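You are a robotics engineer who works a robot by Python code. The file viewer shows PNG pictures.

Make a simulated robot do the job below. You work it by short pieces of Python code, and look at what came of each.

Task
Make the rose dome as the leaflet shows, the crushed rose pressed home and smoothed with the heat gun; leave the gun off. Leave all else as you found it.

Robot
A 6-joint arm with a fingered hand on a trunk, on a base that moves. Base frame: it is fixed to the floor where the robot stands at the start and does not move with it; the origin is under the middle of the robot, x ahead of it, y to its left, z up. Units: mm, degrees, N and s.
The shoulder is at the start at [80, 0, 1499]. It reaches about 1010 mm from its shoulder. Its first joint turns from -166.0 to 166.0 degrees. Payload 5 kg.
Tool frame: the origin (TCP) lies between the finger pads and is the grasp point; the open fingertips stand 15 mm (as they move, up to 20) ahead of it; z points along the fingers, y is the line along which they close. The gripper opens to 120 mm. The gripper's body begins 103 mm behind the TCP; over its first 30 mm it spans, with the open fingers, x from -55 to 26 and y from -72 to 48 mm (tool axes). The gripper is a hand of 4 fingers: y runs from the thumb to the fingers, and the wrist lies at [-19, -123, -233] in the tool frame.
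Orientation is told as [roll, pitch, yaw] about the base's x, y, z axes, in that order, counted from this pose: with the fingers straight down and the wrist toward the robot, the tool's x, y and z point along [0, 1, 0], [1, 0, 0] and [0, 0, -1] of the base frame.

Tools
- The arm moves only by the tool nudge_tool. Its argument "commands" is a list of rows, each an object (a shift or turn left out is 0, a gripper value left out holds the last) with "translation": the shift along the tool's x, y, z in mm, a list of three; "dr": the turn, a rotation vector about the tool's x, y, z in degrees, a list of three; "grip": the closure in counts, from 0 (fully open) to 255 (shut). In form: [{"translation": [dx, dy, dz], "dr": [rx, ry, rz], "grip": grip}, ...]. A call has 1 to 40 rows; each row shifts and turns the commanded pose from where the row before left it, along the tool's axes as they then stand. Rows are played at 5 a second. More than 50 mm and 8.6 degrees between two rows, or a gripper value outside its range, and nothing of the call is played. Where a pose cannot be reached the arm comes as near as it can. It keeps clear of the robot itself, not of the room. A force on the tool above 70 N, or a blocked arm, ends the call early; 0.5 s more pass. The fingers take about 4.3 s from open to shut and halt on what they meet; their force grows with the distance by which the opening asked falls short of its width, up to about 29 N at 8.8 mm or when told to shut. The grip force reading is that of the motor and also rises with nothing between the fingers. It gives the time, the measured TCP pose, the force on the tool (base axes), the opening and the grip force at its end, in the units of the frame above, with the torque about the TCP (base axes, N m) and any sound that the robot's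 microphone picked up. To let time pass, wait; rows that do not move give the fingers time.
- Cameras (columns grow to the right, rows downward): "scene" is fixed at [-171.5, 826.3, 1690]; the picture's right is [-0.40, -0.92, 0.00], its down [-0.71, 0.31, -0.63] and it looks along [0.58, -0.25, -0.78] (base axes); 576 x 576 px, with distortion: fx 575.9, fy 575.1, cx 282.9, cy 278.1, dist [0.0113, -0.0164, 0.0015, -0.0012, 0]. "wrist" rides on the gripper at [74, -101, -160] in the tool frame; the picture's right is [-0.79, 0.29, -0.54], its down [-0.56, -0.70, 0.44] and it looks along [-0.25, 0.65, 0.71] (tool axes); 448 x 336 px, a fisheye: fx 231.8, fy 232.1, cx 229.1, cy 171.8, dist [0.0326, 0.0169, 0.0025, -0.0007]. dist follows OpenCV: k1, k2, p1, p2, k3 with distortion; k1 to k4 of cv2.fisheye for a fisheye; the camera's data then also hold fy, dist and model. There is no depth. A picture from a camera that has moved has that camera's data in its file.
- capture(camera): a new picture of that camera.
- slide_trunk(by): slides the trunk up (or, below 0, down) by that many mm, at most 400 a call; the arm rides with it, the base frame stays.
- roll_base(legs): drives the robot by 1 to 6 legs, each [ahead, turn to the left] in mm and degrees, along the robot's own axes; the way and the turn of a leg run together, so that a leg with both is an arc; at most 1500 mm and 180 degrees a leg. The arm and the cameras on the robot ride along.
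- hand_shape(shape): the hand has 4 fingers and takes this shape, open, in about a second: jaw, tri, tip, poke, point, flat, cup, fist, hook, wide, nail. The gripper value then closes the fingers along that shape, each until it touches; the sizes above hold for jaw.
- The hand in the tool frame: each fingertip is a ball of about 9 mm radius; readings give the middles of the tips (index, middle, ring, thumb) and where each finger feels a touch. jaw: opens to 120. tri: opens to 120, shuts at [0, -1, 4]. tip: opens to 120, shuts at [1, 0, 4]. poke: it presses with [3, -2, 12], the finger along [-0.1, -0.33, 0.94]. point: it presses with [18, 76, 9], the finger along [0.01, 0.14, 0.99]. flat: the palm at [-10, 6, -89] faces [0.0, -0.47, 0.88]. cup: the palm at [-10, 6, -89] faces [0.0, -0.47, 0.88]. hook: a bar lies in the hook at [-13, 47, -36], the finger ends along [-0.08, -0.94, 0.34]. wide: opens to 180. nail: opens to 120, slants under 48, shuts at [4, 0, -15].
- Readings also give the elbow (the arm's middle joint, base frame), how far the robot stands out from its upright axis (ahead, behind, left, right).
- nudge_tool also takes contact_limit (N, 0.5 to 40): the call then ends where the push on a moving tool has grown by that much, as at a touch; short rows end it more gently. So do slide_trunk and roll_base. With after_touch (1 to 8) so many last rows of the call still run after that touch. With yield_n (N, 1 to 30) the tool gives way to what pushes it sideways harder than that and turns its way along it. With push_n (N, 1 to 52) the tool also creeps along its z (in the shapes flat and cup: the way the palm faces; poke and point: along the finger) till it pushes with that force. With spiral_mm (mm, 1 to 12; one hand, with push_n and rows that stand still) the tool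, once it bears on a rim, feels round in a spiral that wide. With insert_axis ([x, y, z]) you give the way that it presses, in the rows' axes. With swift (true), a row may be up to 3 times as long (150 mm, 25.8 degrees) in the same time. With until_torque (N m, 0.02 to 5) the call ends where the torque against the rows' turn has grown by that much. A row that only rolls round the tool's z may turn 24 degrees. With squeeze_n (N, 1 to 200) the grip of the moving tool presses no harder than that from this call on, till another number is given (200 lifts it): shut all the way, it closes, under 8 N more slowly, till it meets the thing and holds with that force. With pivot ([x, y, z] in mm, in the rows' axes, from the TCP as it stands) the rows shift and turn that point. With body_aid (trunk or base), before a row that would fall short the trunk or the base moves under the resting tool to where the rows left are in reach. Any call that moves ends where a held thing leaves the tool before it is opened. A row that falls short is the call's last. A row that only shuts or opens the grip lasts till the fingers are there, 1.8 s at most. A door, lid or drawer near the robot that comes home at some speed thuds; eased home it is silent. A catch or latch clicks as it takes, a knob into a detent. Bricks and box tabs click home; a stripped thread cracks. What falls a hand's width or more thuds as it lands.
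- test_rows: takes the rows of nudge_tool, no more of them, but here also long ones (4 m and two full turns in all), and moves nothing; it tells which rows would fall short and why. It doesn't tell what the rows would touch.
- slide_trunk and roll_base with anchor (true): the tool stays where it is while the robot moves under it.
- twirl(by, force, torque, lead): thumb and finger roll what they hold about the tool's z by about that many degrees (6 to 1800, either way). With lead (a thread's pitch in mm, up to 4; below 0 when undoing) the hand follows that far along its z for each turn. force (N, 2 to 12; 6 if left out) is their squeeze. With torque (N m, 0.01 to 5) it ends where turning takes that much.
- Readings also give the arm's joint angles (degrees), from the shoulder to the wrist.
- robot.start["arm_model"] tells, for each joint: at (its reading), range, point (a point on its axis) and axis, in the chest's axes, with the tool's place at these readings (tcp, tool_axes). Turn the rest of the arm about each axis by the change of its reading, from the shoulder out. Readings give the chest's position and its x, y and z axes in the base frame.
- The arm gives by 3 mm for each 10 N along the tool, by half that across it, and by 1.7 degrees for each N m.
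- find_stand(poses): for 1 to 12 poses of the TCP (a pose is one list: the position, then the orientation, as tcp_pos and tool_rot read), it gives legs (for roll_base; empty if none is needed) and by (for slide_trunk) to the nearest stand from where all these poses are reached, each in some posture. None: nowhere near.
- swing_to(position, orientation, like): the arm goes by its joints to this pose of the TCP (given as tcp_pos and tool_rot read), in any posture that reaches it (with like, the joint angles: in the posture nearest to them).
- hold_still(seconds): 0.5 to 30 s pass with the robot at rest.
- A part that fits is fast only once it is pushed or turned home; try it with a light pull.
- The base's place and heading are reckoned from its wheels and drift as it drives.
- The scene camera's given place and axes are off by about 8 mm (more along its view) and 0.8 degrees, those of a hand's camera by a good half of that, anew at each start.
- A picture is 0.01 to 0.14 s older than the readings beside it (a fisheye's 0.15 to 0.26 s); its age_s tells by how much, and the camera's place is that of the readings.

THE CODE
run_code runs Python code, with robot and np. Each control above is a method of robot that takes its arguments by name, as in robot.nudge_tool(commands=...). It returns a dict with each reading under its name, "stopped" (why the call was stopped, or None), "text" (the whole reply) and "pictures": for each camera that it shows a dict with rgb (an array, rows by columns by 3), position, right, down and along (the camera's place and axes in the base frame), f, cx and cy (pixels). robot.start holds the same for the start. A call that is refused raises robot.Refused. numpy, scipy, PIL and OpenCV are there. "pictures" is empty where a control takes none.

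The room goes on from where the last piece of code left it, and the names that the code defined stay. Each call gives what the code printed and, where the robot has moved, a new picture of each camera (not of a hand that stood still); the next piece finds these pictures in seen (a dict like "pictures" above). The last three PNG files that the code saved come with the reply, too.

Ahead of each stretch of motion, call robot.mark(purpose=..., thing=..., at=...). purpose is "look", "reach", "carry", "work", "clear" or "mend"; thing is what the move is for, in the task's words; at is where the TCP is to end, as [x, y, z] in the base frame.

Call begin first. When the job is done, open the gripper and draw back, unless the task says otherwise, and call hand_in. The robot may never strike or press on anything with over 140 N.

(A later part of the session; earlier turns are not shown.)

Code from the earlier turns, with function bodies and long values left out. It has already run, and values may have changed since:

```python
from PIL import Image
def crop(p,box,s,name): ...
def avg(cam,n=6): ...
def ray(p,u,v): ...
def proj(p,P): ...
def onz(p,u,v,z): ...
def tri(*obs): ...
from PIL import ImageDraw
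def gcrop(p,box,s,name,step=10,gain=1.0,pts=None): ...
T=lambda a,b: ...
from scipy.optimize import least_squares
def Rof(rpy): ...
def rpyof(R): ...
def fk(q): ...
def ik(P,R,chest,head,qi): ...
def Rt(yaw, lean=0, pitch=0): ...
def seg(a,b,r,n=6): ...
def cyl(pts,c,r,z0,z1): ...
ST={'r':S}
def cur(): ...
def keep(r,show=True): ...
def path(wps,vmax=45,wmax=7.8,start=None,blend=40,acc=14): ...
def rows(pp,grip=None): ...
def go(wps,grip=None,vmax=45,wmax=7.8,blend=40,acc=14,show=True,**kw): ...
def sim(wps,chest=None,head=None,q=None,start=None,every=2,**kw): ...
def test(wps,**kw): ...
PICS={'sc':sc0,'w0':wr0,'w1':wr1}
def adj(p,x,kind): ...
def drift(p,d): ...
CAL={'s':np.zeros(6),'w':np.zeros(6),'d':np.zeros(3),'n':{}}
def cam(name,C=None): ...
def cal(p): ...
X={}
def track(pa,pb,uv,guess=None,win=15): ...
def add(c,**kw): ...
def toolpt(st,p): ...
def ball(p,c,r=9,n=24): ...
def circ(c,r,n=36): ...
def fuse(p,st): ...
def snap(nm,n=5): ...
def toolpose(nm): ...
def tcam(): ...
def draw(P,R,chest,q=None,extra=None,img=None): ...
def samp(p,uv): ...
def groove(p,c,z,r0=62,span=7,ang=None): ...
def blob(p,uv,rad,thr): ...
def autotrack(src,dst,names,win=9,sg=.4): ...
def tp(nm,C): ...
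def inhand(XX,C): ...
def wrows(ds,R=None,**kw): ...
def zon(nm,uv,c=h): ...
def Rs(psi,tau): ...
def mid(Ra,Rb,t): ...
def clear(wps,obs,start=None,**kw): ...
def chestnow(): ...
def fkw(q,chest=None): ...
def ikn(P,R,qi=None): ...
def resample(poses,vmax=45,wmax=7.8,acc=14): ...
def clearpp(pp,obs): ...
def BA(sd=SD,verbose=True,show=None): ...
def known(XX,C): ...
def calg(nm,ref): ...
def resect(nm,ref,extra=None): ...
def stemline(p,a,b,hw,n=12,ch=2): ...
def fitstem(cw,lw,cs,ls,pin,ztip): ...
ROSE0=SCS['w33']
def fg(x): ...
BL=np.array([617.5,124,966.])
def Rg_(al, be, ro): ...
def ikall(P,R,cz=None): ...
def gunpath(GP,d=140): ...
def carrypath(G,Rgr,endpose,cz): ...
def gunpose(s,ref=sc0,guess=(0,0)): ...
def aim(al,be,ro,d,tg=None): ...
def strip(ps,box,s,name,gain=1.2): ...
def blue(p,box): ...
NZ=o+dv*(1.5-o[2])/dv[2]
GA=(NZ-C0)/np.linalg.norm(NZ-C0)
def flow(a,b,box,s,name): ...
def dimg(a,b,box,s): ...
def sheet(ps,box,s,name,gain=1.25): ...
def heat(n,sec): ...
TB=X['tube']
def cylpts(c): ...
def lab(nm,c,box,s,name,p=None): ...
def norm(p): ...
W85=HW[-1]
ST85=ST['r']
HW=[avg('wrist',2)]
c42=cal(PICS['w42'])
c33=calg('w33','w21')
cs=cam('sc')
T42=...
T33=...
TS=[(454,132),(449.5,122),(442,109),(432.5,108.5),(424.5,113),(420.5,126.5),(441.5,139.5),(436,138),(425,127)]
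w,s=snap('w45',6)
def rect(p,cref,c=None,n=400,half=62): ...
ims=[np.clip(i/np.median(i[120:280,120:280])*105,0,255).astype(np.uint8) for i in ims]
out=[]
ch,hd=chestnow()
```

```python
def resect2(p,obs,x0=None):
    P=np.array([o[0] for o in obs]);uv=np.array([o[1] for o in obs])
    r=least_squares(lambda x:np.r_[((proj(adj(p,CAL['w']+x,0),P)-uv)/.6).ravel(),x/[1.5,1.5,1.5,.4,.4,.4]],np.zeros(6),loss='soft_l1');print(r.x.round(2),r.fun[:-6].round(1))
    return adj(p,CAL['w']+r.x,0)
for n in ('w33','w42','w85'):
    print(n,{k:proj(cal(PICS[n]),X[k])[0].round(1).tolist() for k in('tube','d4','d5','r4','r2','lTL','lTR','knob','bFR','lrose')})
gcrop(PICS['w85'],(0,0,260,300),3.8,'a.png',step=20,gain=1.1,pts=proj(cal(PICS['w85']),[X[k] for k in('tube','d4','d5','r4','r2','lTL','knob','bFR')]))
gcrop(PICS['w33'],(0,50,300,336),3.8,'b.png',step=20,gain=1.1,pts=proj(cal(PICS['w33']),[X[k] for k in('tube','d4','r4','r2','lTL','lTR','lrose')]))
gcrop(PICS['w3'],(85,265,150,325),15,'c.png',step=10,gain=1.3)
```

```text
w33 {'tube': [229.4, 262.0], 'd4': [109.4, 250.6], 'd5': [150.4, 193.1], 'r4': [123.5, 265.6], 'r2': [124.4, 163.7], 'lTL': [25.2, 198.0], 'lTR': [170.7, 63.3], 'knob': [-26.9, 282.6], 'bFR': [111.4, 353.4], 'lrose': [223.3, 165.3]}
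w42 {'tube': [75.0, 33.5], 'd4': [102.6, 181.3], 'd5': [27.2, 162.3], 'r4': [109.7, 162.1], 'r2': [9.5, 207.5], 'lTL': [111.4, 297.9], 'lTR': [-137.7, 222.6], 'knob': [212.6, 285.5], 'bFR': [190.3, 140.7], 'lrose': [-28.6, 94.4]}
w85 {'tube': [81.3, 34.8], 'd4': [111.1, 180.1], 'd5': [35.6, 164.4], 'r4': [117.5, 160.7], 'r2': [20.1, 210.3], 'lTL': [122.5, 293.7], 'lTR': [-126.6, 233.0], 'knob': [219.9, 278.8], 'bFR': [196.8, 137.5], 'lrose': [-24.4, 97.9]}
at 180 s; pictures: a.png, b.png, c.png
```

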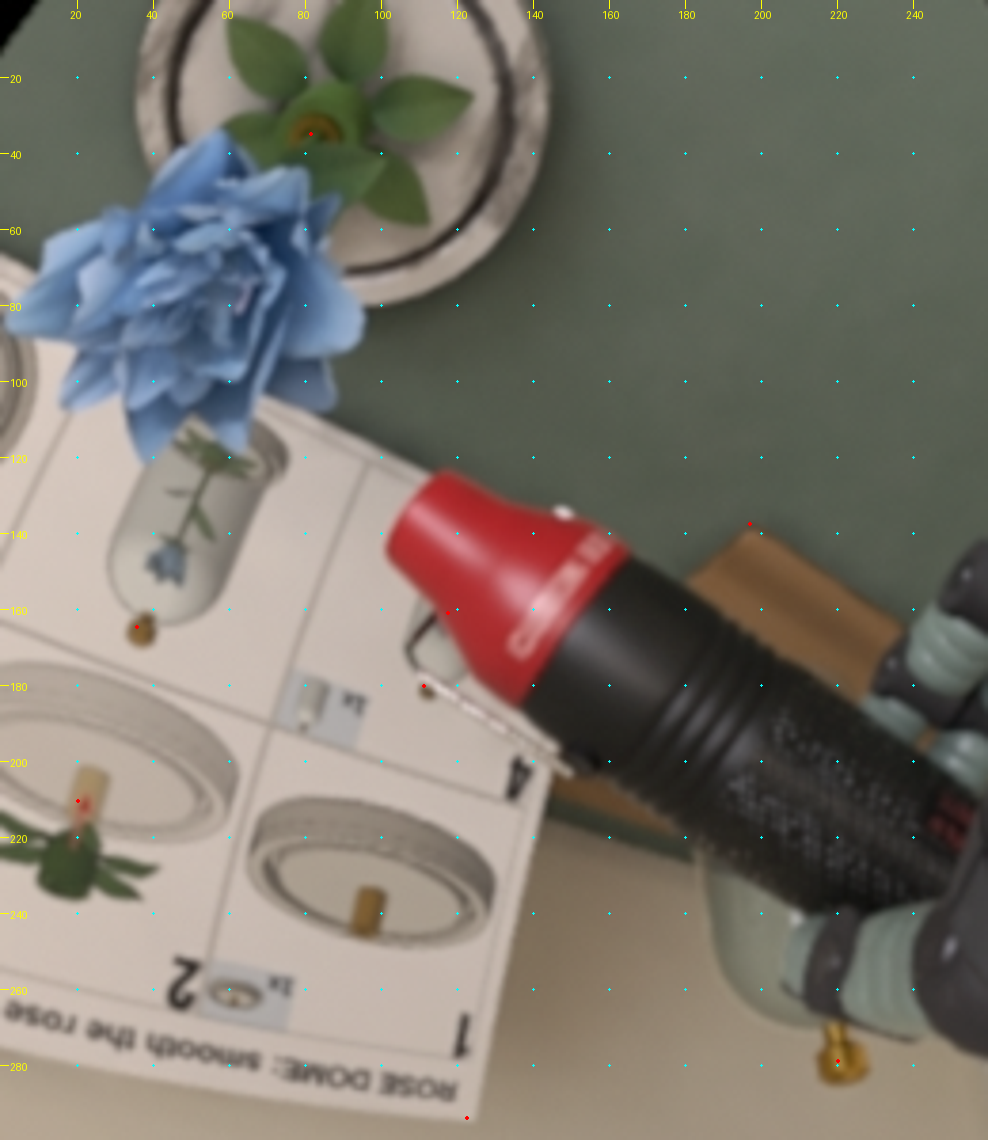

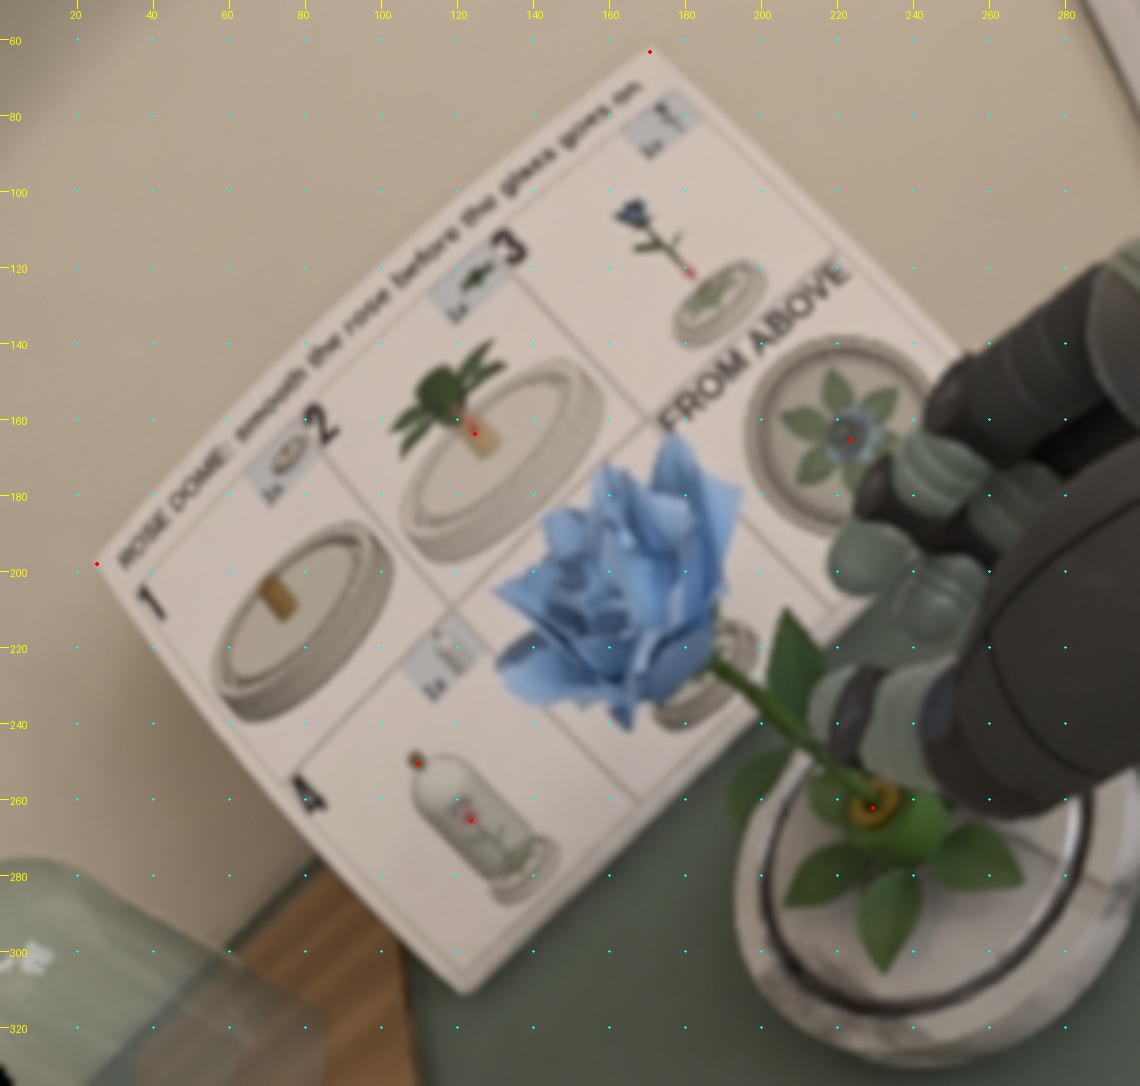

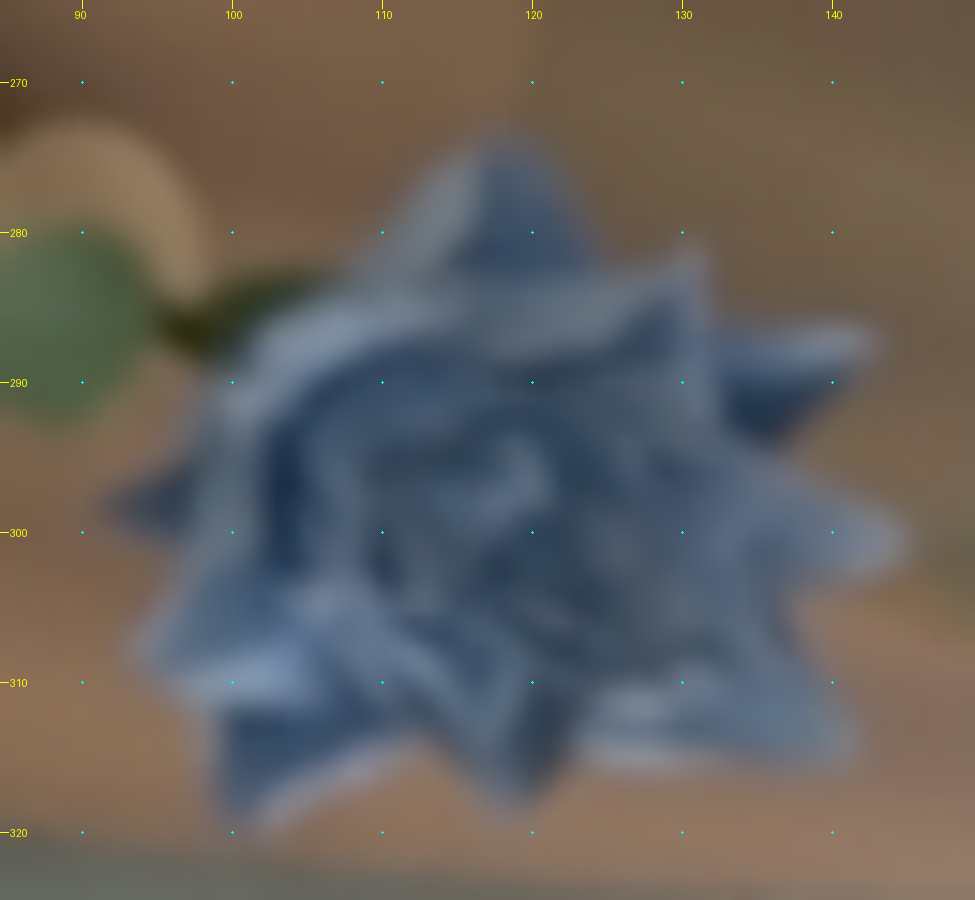

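```python
c85=resect2(PICS['w85'],[(X['tube'],(82.2,35.7)),(X['d5'],(36.8,165.2)),(X['r2'],(21.8,211.7)),(X['lTL'],(124,295)),(X['knob'],(221.2,279)),(X['bFR'],(197.8,138))])
c33=resect2(PICS['w33'],[(X['tube'],(229.7,260.8)),(X['d4'],(109,249.7)),(X['r4'],(123,264.5)),(X['r2'],(123.9,162.4)),(X['lTL'],(24.7,198)),(X['lTR'],(170.3,62))])
c42=adj(PICS['w42'],CAL['w']+np.array([-.3,0,0,.2,-.25,0]),0)
def pol(p): d=p-TB;return round(np.degrees(np.arctan2(d[1],d[0]))%360),round(np.hypot(*d[:2])),round(p[2]),'tilt',round(np.degrees(np.arctan2(np.hypot(*d[:2]),p[2]-941))),'len',round(np.hypot(np.hypot(*d[:2]),p[2]-941))
M={'A':[(c85,57.5,33),(cs,454.3,132)],'A2':[(c85,57.5,33),(c33,191,205)],'A3':[(cs,454.3,132),(c33,191,205)],'C':[(c85,89.5,50.5),(cs,441.5,139.5),(c33,165,242.5)],
'J':[(c85,11,63),(c33,195.7,178)],'I':[(c85,0,85),(cs,442.5,108.5),(c33,176,162)],'H':[(c85,15.5,107.5),(cs,432.7,108),(c33,159.5,171.5)],
'G':[(c42,23,111.5),(cs,424.5,112.5),(c33,143,184)],'F':[(c42,47.5,107.5),(c33,128,205)],'E':[(c42,70,99.5),(c33,130,225)],'E2':[(c42,70,99.5),(cs,420.2,126.5)],'D':[(c42,77,74),(c33,134,231)],'D2':[(c42,77,74),(cs,424,128)],'K':[(c85,29,53.5),(cs,449.7,122)],'K2':[(c85,29,53.5),(c33,181,182)],'B':[(c85,79,43),(c33,168,226)]}
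for n,o in M.items(): p,e=tri(*o);print(n,pol(p),e)
```

```text
[-0.77 -0.22 -0.15  0.07 -0.19  0.2 ] [-0.1  0.2  0.   0.5 -0.6 -0.5 -0.  -1.   0.3  0.4  0.1  0.1]
[-0.4   0.5   0.5  -0.24  0.12  0.08] [-0.6  0.   0.3  0.1  0.6  0.3  0.1  0.4 -0.1 -1.  -0.2  0.1]
A (197, 49, 977, 'tilt', 54, 'len', 61) [0.7, 0.7]
A2 (206, 46, 971, 'tilt', 57, 'len', 55) [5.0, 5.0]
A3 (212, 45, 970, 'tilt', 57, 'len', 53) [1.6, 1.6]
C (164, 49, 965, 'tilt', 64, 'len', 54) [1.3, 0.6, 1.0]
J (293, 40, 960, 'tilt', 64, 'len', 44) [0.8, 0.8]
I (306, 39, 985, 'tilt', 42, 'len', 58) [1.1, 0.4, 1.1]
H (342, 33, 986, 'tilt', 36, 'len', 56) [1.9, 0.9, 1.3]
G (23, 31, 986, 'tilt', 35, 'len', 55) [2.8, 3.4, 1.8]
F (76, 32, 989, 'tilt', 33, 'len', 58) [0.3, 0.3]
E (95, 42, 976, 'tilt', 51, 'len', 55) [1.2, 1.2]
E2 (100, 43, 980, 'tilt', 48, 'len', 58) [0.1, 0.1]
D (137, 45, 982, 'tilt', 47, 'len', 61) [1.9, 1.9]
D2 (122, 42, 978, 'tilt', 49, 'len', 56) [8.0, 8.0]
K (232, 29, 979, 'tilt', 37, 'len', 48) [0.1, 0.1]
K2 (233, 32, 983, 'tilt', 37, 'len', 52) [2.8, 2.8]
B (179, 50, 976, 'tilt', 55, 'len', 61) [2.7, 2.7]
at 180 s; pictures: none, as the robot has not moved
```

```python
def azv(a): return np.array([np.cos(np.radians(a)),np.sin(np.radians(a)),0])
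def aimpath(a,b,n=60):
    a=np.array(a,float);b=np.array(b,float);out=[]
    for t in np.linspace(0,1,n):
        x=a+(b-a)*t;x[3]=a[3]+(b[3]-a[3])*t**2;out.append(aim(*x[:4],tg=BL+x[4:7]))
    return out
a0=[-70,30,75,135,0,0,0];a1=[-66,62,112,92,*(azv(310)*15)]
ap=aimpath(a0,a1);pp,_=resample([cur()]+ap[2:],vmax=22,wmax=4,acc=6)
q=ST['r']['joint angles']
for P,R in pp[::2]+[pp[-1]]:
    q,e,pts=ik(P,R,ch,hd,q);print(P.round(),q.round(),round(e,1),(P+R@[-125,-14,0]).round())
t=robot.test_rows(commands=rows(pp))['text'];print(len(pp),t);assert 'every row' in t
robot.mark(purpose="work",thing="crushed rose",at=pp[-1][0].round().tolist())
r=keep(robot.nudge_tool(commands=rows(pp)+[{},{}]))
HW=[avg('wrist',2)];HS=[avg('scene',2)]
for i in range(3): heat(1,1.5);HS.append(avg('scene',3))
sheet(HW,(0,15,125,140),3.2,'a.png');print([blue(p,(0,0,130,140)) for p in HW])
sheet([ROSE0]+HS[1:],(410,95,465,150),7,'b.png')
```

```text
[ 538.  339. 1093.] [  37.  -12.    0.  130.   46. -103.  155.] 0.0 [ 503.  439. 1161.]
[ 538.  332. 1101.] [  39.  -12.    0.  129.   50. -103.  155.] 0.0 [ 504.  429. 1173.]
[ 543.  318. 1118.] [  44.  -11.    0.  128.   57. -102.  156.] 0.0 [ 509.  408. 1198.]
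[ 549.  299. 1133.] [  48.  -11.    0.  125.   63. -101.  158.] 0.0 [ 516.  382. 1222.]
[ 556.  278. 1145.] [  52.  -10.    0.  123.   69. -100.  160.] 0.0 [ 526.  352. 1242.]
[ 565.  255. 1153.] [ 55.  -9.   0. 119.  74. -97. 162.] 0.0 [ 536.  320. 1257.]
[ 575.  231. 1157.] [ 56.  -8.   0. 116.  78. -93. 164.] 0.0 [ 549.  287. 1266.]
[ 583.  214. 1157.] [ 57.  -7.   0. 114.  80. -90. 166.] 0.0 [ 558.  264. 1270.]
[ 584.  211. 1156.] [ 57.  -7.   0. 113.  81. -90. 166.] 0.0 [ 560.  259. 1270.]
16 every row is in reach
fingertips at the last pose, as now bent (base frame): [[590.0, 227.0, 1138.0], [586.0, 238.0, 1157.0], [578.0, 248.0, 1174.0], [586.0, 181.0, 1173.0]]
time_s: 183.9 | tcp_pos: [583.0, 210.6, 1155.7] | tool_rot: [-101.9, 29.3, 88.4] | force: [-1.4, -0.2, -3.2] | mean force: [-0.18, 0.04, -3.01] | wrist_torque: [-0.08, -0.05, 0.01] | finger_gap: 33.7 | grip_force: 26.1 | shape: jaw | fingertips: [[7.9, 23.7, 4.7], [-13.9, 24.5, 5.5], [-34.9, 24.3, 2.1], [0.3, -34.1, 3.4]] | touch: [[7.7, 17.9, 4.4], [-13.5, 17.7, 2.4], [-34.5, 17.2, -1.5], [0.2, -28.1, 2.5]] | joint angles: [57.8, -7.4, 0.0, 113.0, 81.0, -89.9, 165.6] | joints allow a turn about the tool's z of: [10.0, -50.0] | robot x, y, heading: [66.5, 341.6, 6.4] | chest position: [64.3, 339.0, 1544.1] | stopped: None
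t 185.5 [[8.3, 17.7, 3.4], [-12.9, 16.7, 3.1], [-36.6, 16.8, -0.5], [0.9, -27.9, 1.5]]
t 187.0 [[7.6, 18.2, 4.0], [-13.0, 18.1, 2.9], [-34.9, 17.9, -1.4], [0.0, -27.7, 2.1]]
t 188.5 [[7.8, 18.4, 4.2], [-13.1, 17.8, 3.0], [-35.6, 17.7, -0.4], [-0.5, -27.8, 2.5]]
changed px [33, 174, 131]
[(4059, [89.6, 112.6, 144.5]), (4066, [87.7, 110.3, 141.7]), (4078, [86.4, 108.5, 139.6]), (4086, [91.1, 114.4, 146.8])]
changed px [1571, 44, 3]
at 189 s; pictures: scene, wrist, a.png, b.png
```

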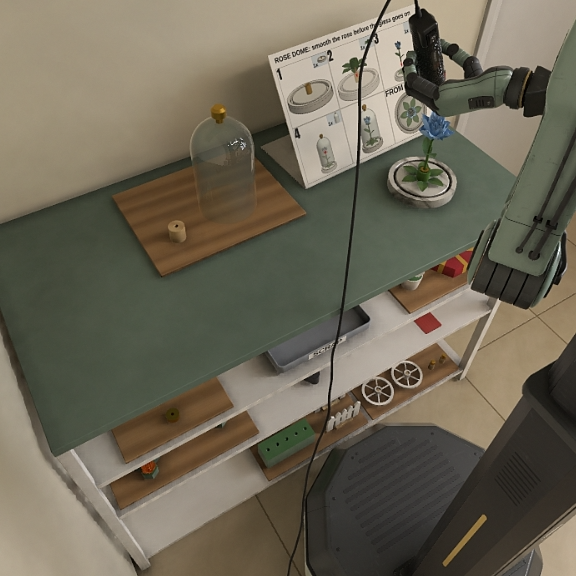

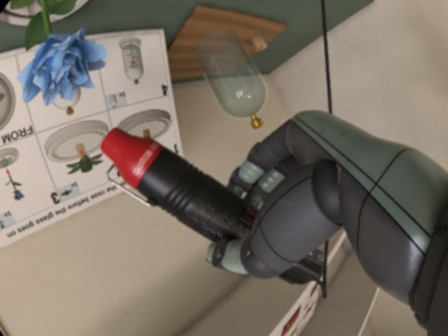

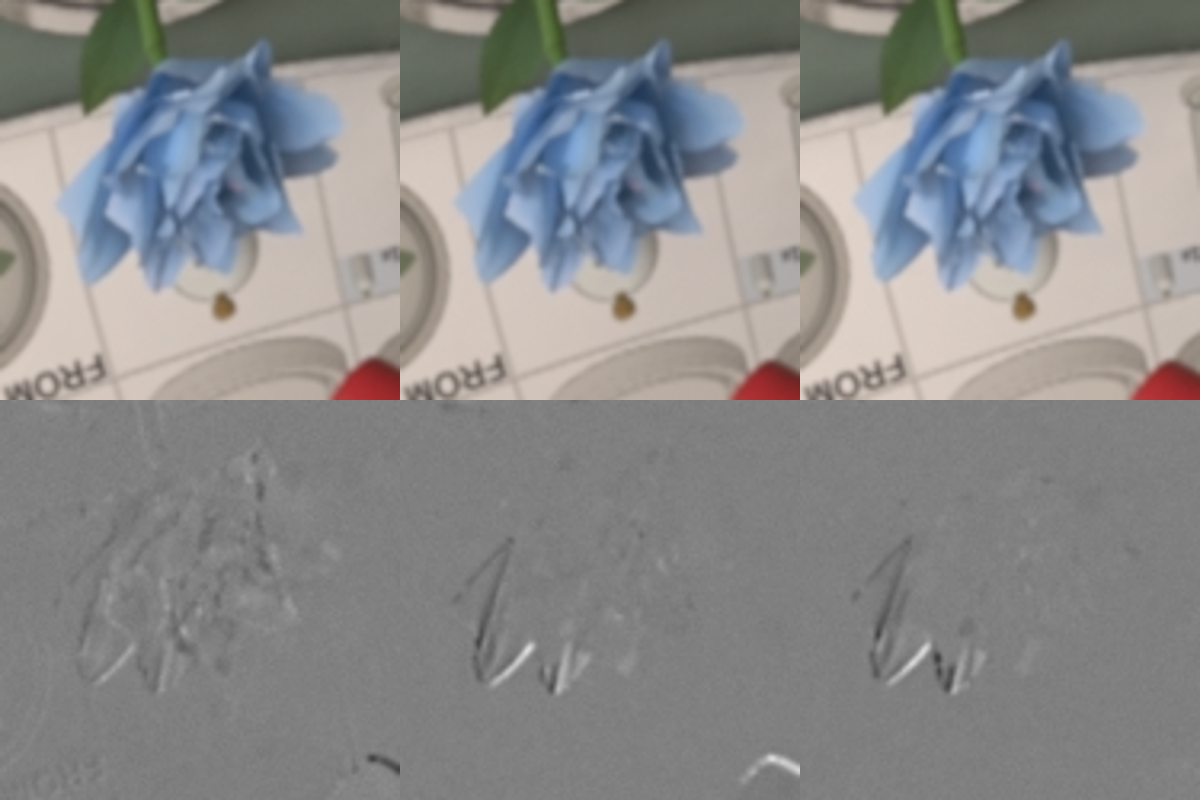

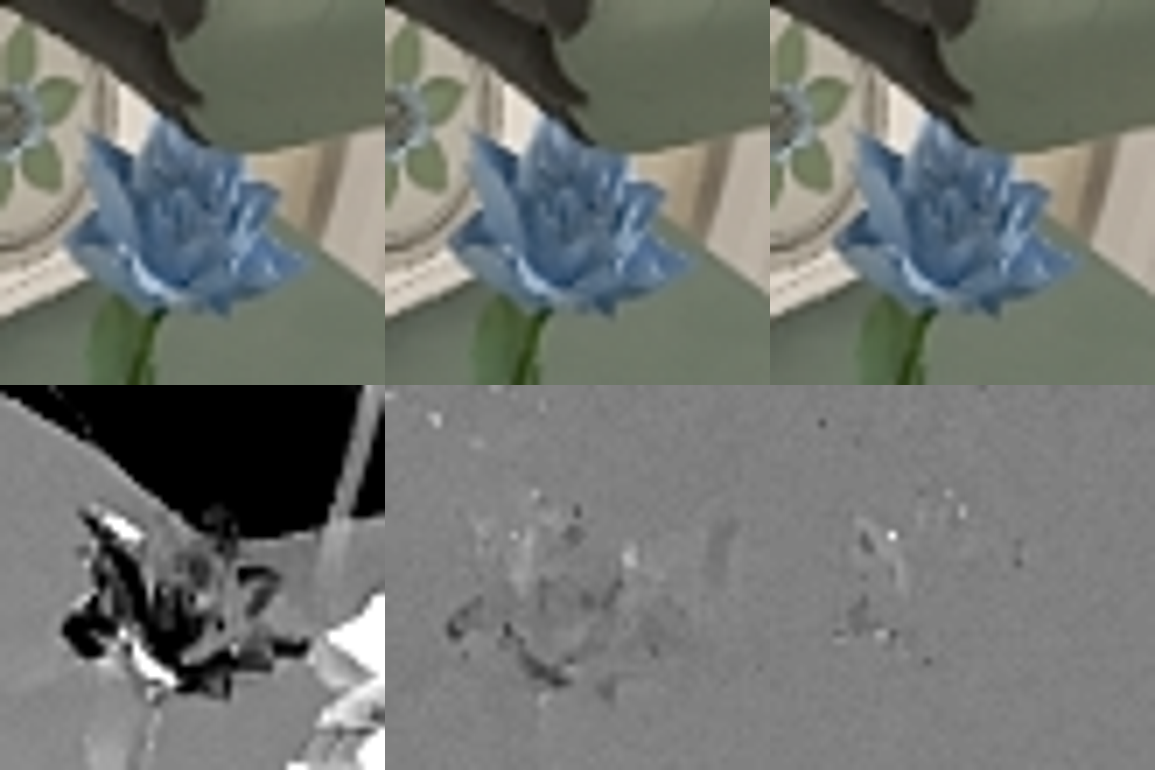

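```python
heat(3,1.5)
sheet(HW[-4:],(0,15,125,140),3.2,'a.png');print([blue(p,(0,0,130,140)) for p in HW[-3:]])
gcrop(avg('wrist',6),(10,15,115,115),10,'b.png',step=10,gain=1.1,pts=proj(tcam(),[NZ+GA*x for x in range(50,130,10)]))
```

```text
t 193.0 [[7.9, 17.6, 3.6], [-12.9, 18.4, 2.7], [-34.5, 17.3, -1.5], [0.0, -27.9, 2.1]]
changed px [153, 93, 0]
[(4089, [87.7, 110.3, 141.8]), (4098, [86.2, 108.5, 139.6]), (4092, [87.3, 109.8, 141.3])]
at 193 s; pictures: scene, wrist, a.png, b.png
```

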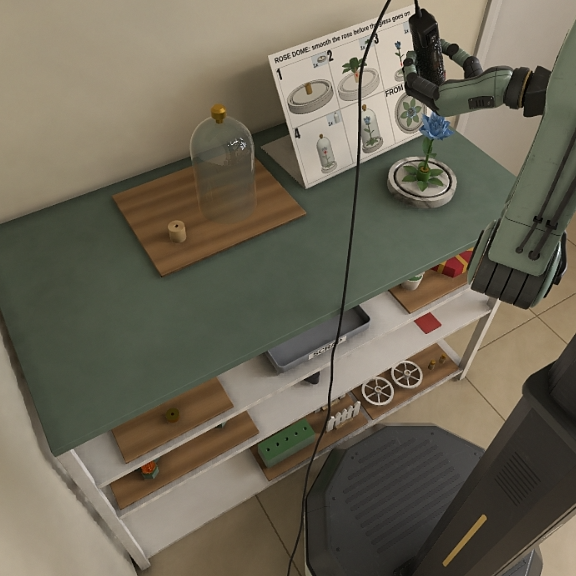

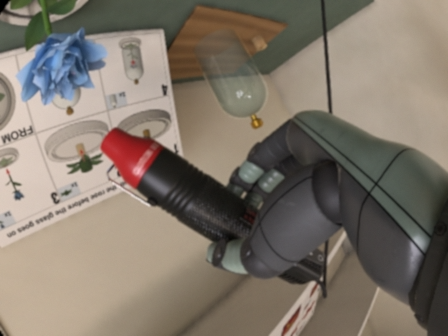

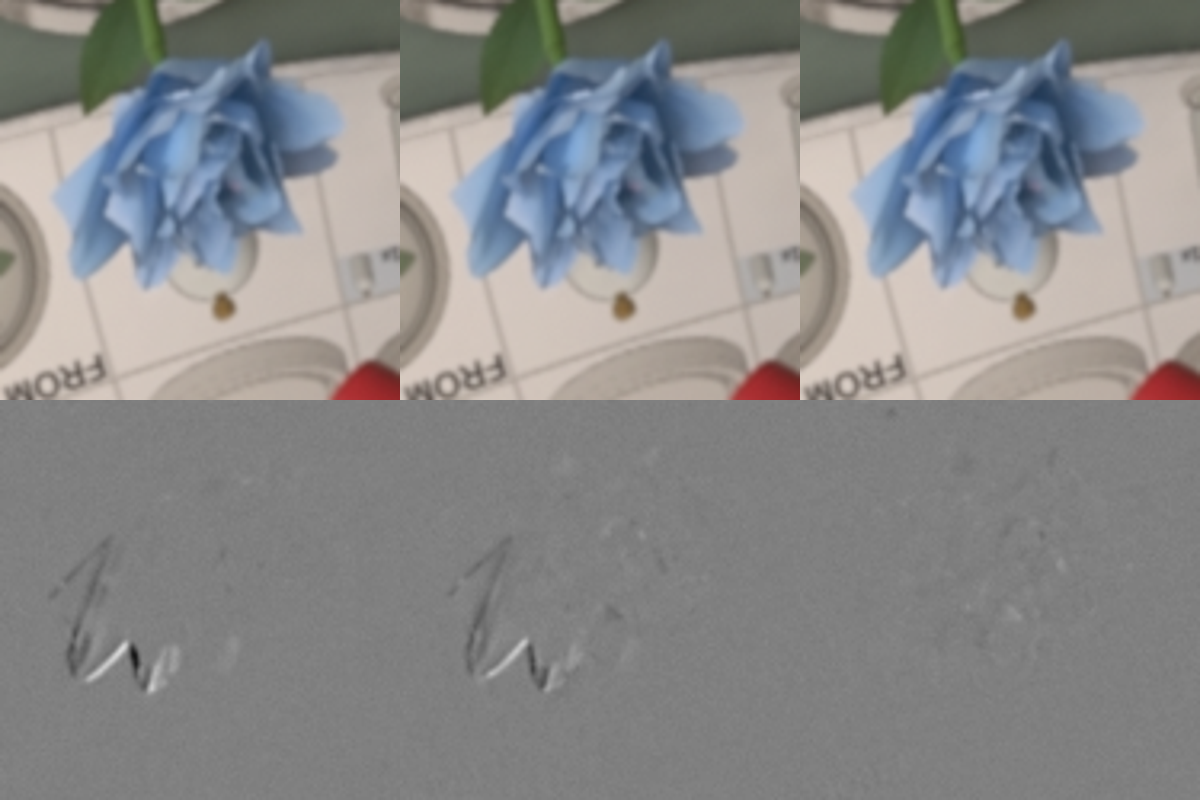

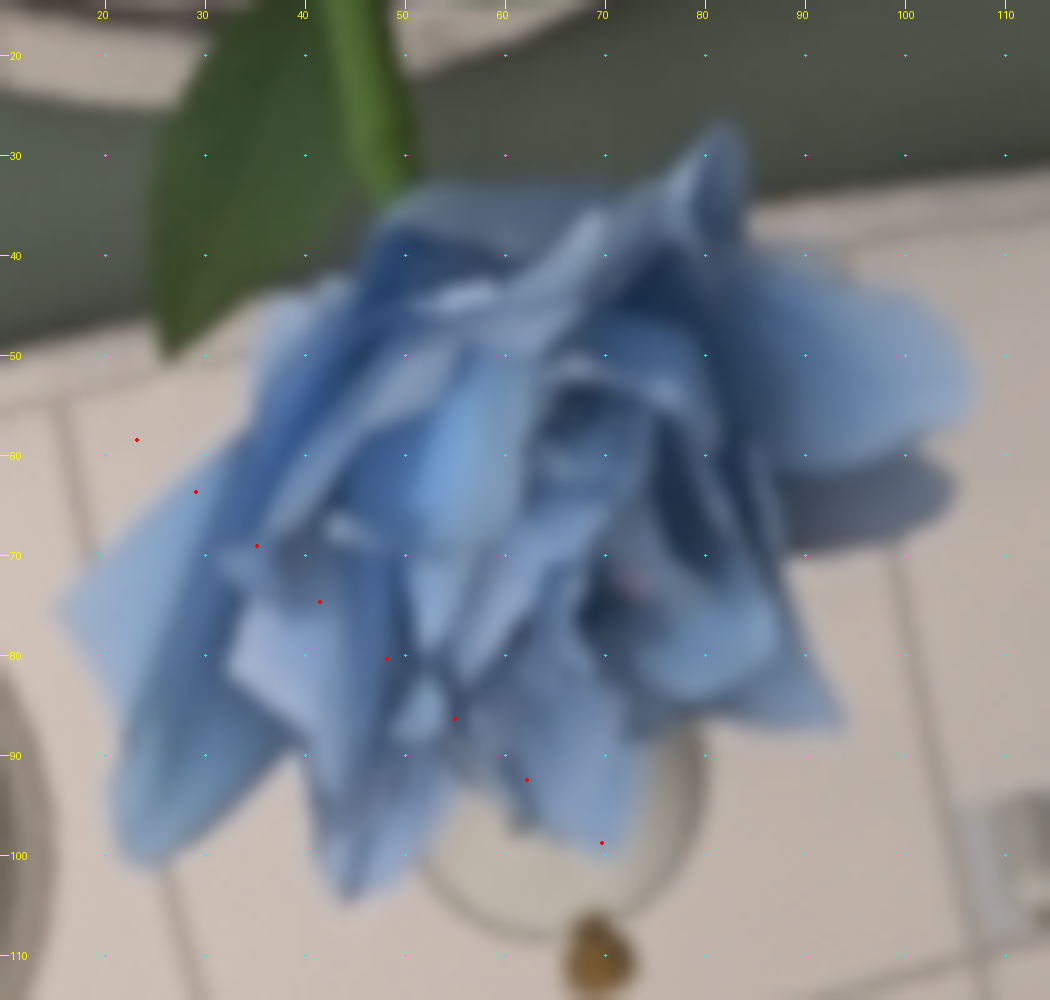

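```python
a2=[-60,55,105,88,*(azv(195)*19)]
ap=aimpath(a1,a2);pp,_=resample([cur()]+ap[4:],vmax=12,wmax=3,acc=4)
q=ST['r']['joint angles']
for P,R in pp[::2]+[pp[-1]]:
    q,e,pts=ik(P,R,ch,hd,q);print(P.round(),q.round(),round(e,1))
t=robot.test_rows(commands=rows(pp))['text'];print(len(pp),t);assert 'every row' in t
robot.mark(purpose="work",thing="crushed rose",at=pp[-1][0].round().tolist())
r=keep(robot.nudge_tool(commands=rows(pp)+[{},{}]))
HW=[avg('wrist',2)];HS=[avg('scene',2)]
for i in range(3): heat(1,1.5);HS.append(avg('scene',3))
sheet(HW,(0,15,125,140),3.2,'a.png');print([blue(p,(0,0,130,140)) for p in HW])
sheet(HS,(410,95,465,150),7,'b.png')
```

```text
[ 583.  211. 1156.] [ 57.  -7.   0. 113.  81. -90. 166.] 0.0
[ 575.  215. 1154.] [ 58.  -7.   0. 113.  81. -93. 165.] 0.0
[ 555.  223. 1147.] [  60.   -7.    0.  113.   80. -100.  161.] 0.0
[ 539.  229. 1140.] [  62.   -6.    0.  113.   80. -105.  158.] 0.0
[ 535.  230. 1139.] [  62.   -6.    0.  113.   80. -106.  157.] 0.0
8 every row is in reach
fingertips at the last pose, as now bent (base frame): [[539.0, 245.0, 1119.0], [532.0, 257.0, 1136.0], [521.0, 267.0, 1153.0], [545.0, 203.0, 1161.0]]
time_s: 194.9 | tcp_pos: [537.1, 228.4, 1138.8] | tool_rot: [-100.7, 37.0, 101.3] | force: [-1.0, -0.8, -3.4] | mean force: [-0.22, -0.22, -2.96] | wrist_torque: [-0.1, -0.03, 0.0] | finger_gap: 33.3 | grip_force: 26.2 | shape: jaw | fingertips: [[7.9, 23.7, 4.7], [-13.7, 24.3, 5.9], [-35.8, 23.5, -0.4], [1.0, -34.9, 3.0]] | touch: [[7.4, 18.0, 4.3], [-14.0, 18.1, 2.9], [-34.6, 18.0, -1.0], [-0.3, -28.3, 1.7]] | joint angles: [62.6, -6.3, 0.0, 112.4, 79.7, -106.5, 156.9] | joints allow a turn about the tool's z of: [20.0, -60.0] | robot x, y, heading: [66.5, 341.6, 6.4] | chest position: [64.3, 338.8, 1544.1] | stopped: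 None
t 196.5 [[8.8, 17.8, 3.6], [-13.3, 17.8, 2.6], [-34.6, 18.2, -1.4], [0.6, -27.4, 2.1]]
t 198.0 [[8.3, 17.7, 3.8], [-14.0, 17.2, 3.1], [-34.9, 17.5, -0.4], [0.2, -28.6, 2.2]]
t 199.5 [[8.3, 18.1, 3.7], [-13.6, 18.0, 3.4], [-35.1, 17.9, -1.3], [-0.2, -27.6, 1.5]]
changed px [81, 204, 361]
[(3476, [90.6, 113.4, 145.5]), (3476, [88.3, 110.7, 142.4]), (3501, [87.7, 110.0, 141.5]), (3557, [83.5, 104.9, 135.0])]
changed px [36, 21, 56]
at 200 s; pictures: scene, wrist, a.png, b.png
```

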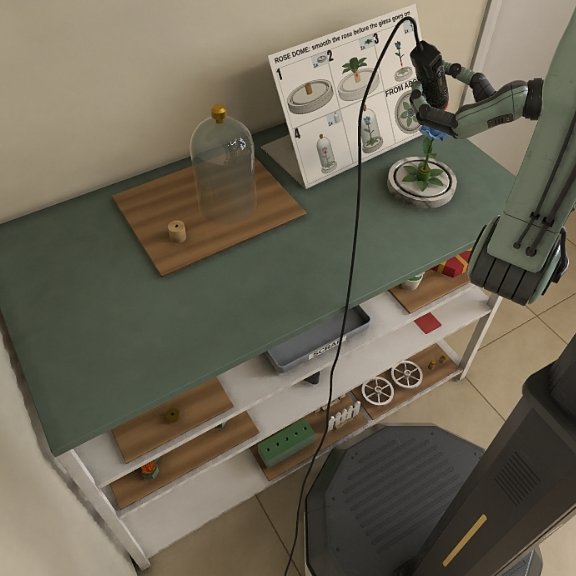

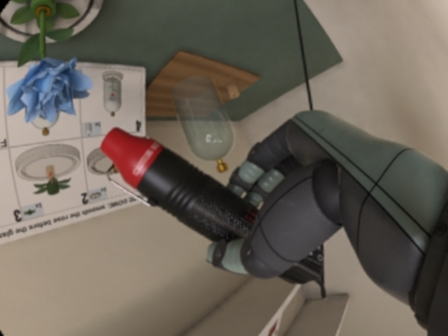

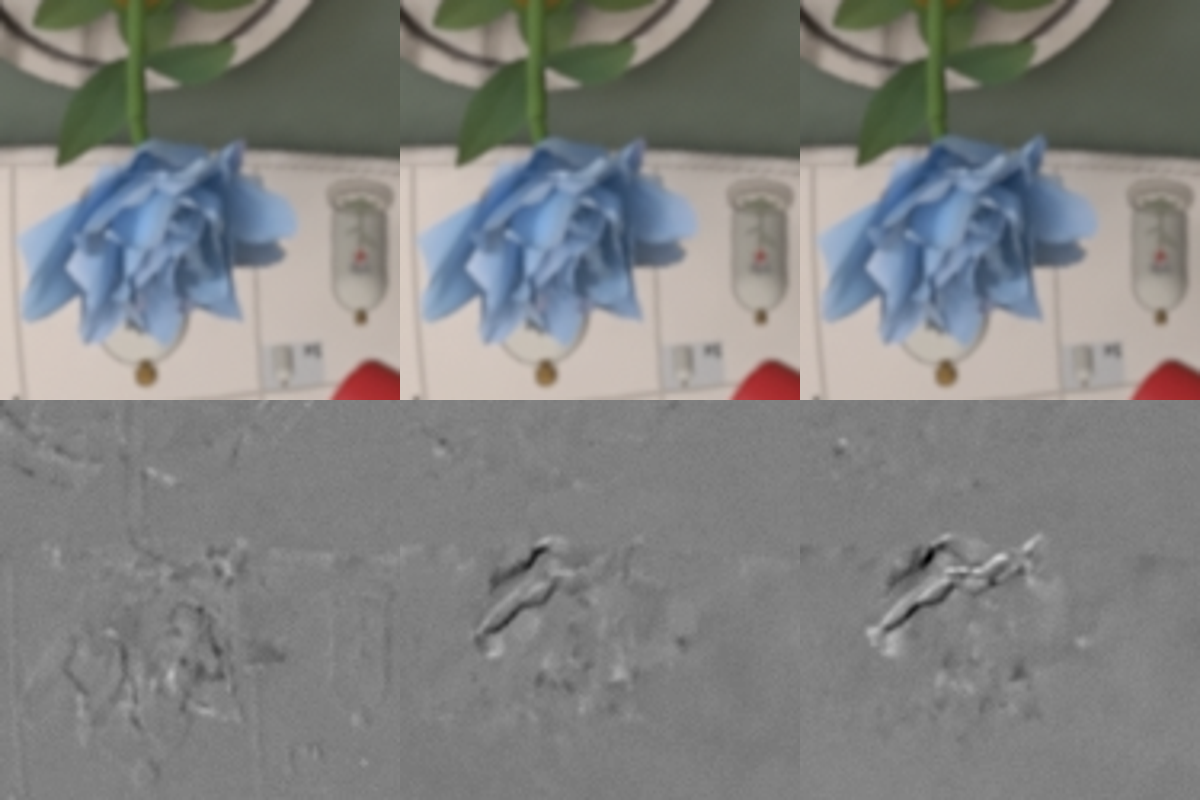

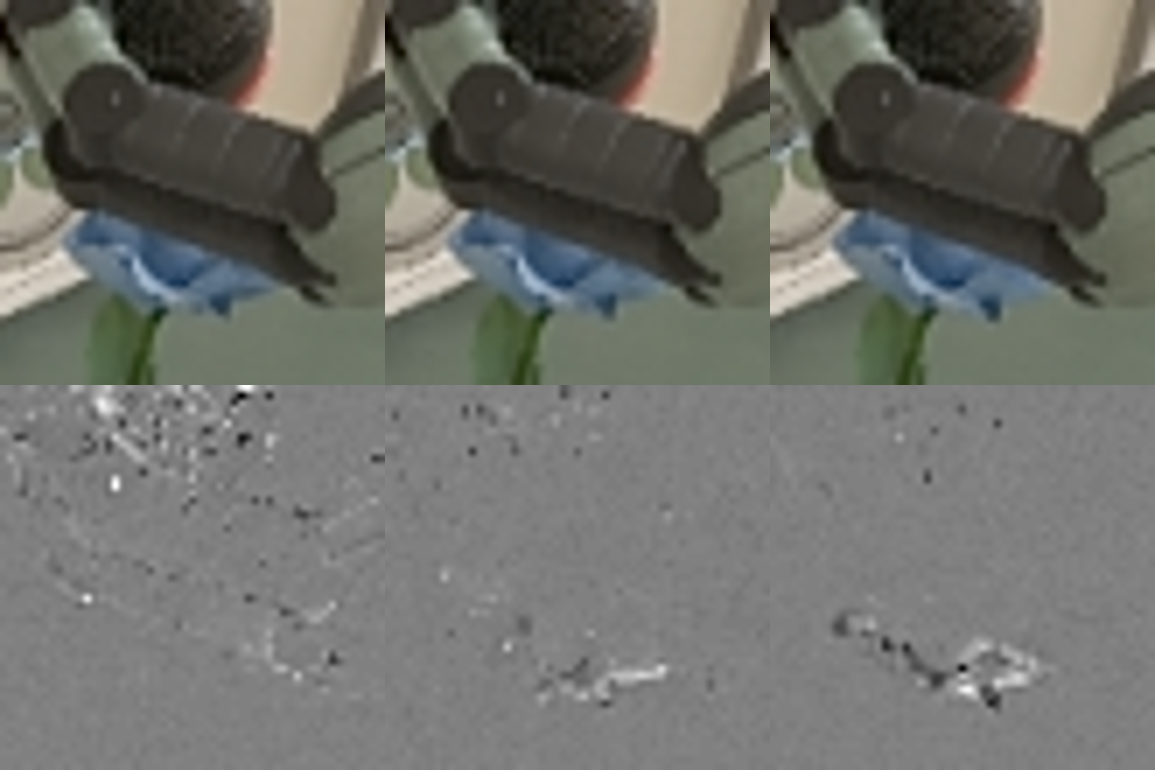

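```python
import inspect
print(cur())
```

```text
(array([ 537.3,  228.2, 1138.9]), array([[ 0.29794038, -0.15648955,  0.94167009],
       [-0.54350694,  0.78315369,  0.30211009],
       [-0.78474947, -0.60181502,  0.14827995]]))
at 200 s; pictures: none, as the robot has not moved
```

```python
heat(3,1.5)
sheet(HW[-5:],(0,15,125,140),3.0,'a.png')
Image.fromarray(HW[-1]['rgb'].astype(np.uint8)).resize((1120,840),Image.BICUBIC).save('b.png')
```

```text
t 204.0 [[8.0, 18.0, 4.4], [-14.2, 17.8, 3.5], [-34.3, 18.4, -0.4], [-0.4, -27.6, 1.9]]
changed px [361, 356, 292, 128]
at 204 s; pictures: scene, wrist, a.png, b.png
```

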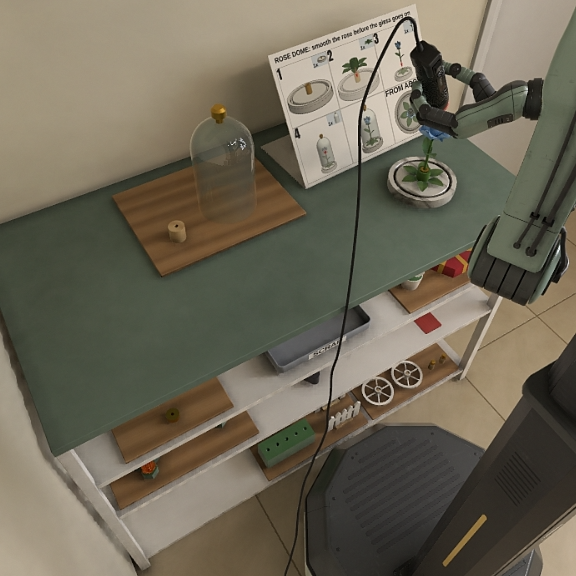

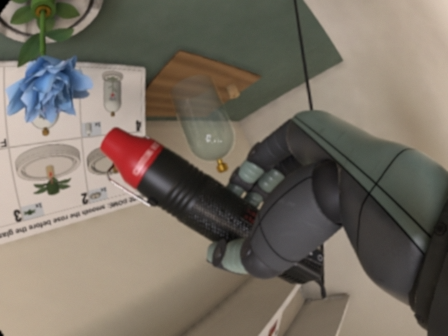

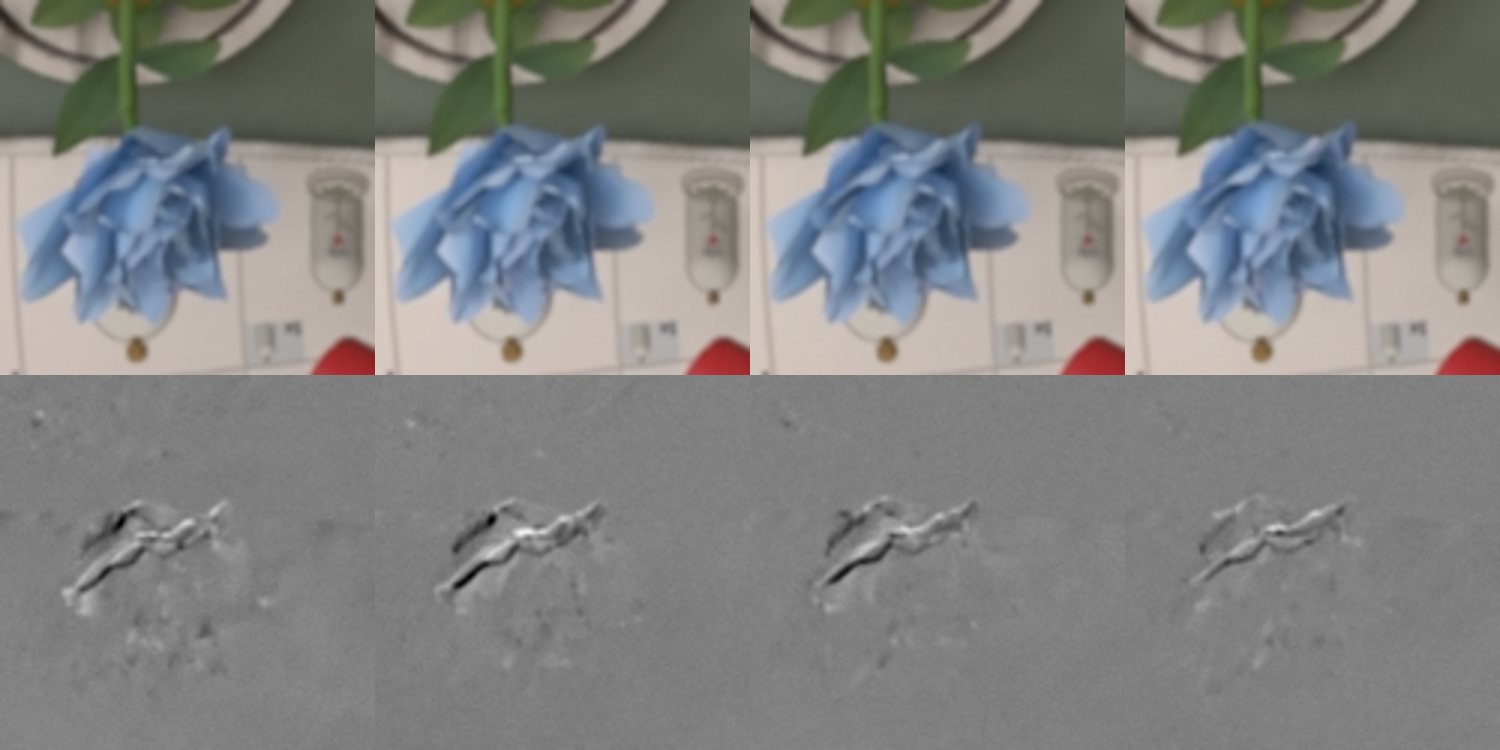

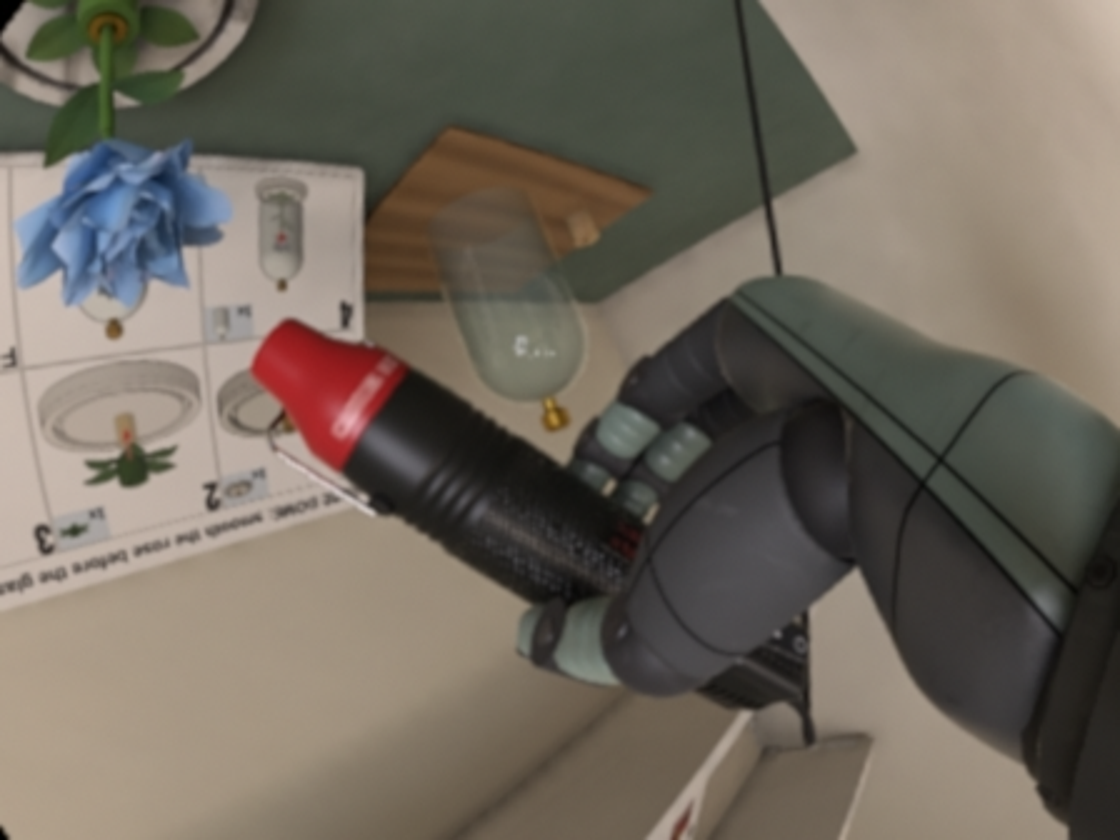

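```python
heat(2,0.8)
sheet(HW[-4:],(0,15,125,140),3.2,'a.png')
```

```text
t 205.6 [[7.8, 18.9, 4.4], [-14.0, 18.1, 2.9], [-35.1, 18.2, -0.7], [0.1, -28.7, 2.0]]
changed px [128, 8, 53]
at 206 s; pictures: scene, wrist, a.png
```

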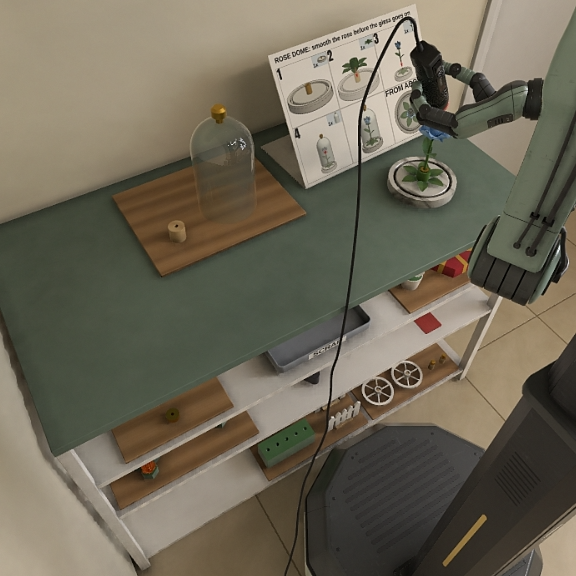

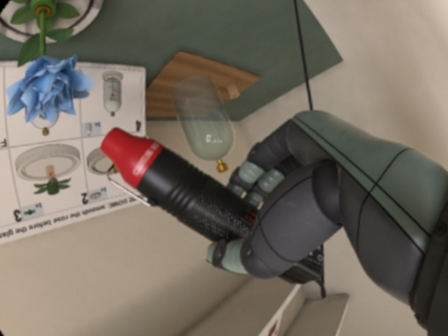

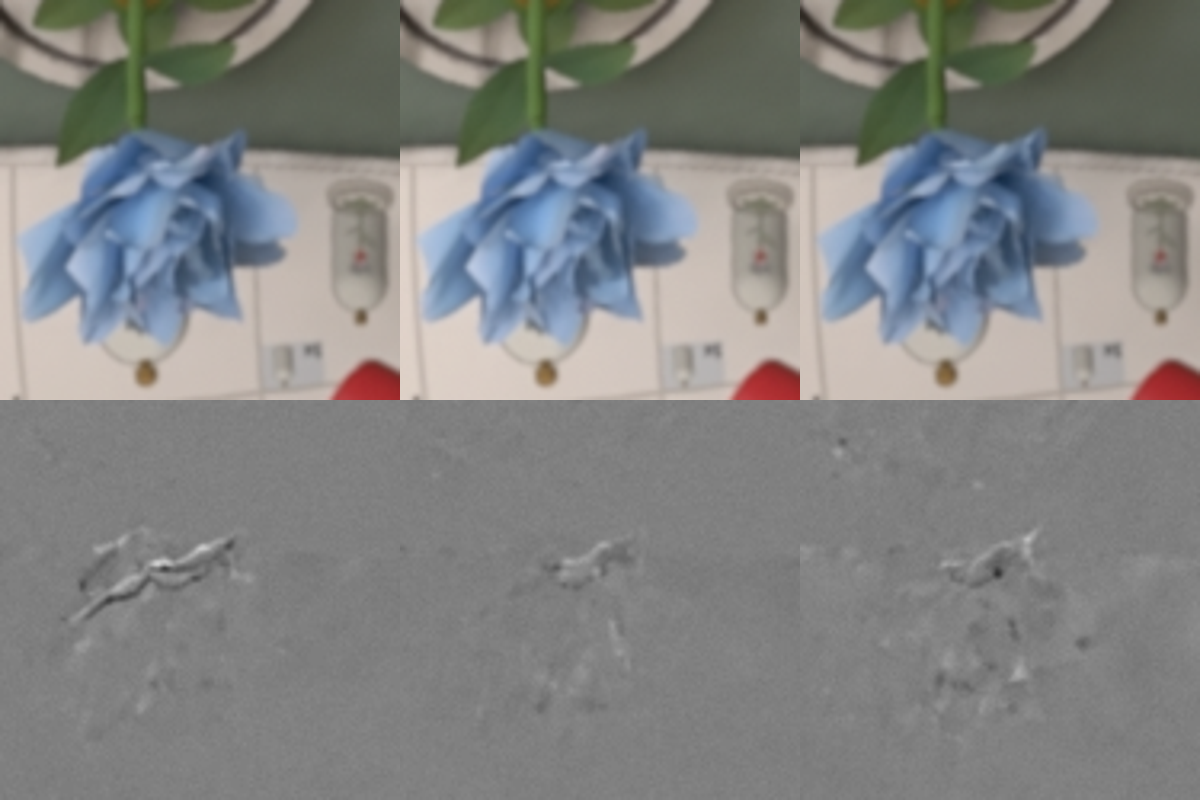

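```python
heat(2,0.7)
sheet(HW[-4:],(0,15,125,140),3.2,'a.png')
```

```text
t 207.0 [[8.1, 17.5, 3.2], [-13.9, 18.1, 3.4], [-34.8, 17.8, -0.3], [0.5, -28.2, 1.8]]
changed px [53, 30, 6]
at 207 s; pictures: scene, wrist, a.png
```

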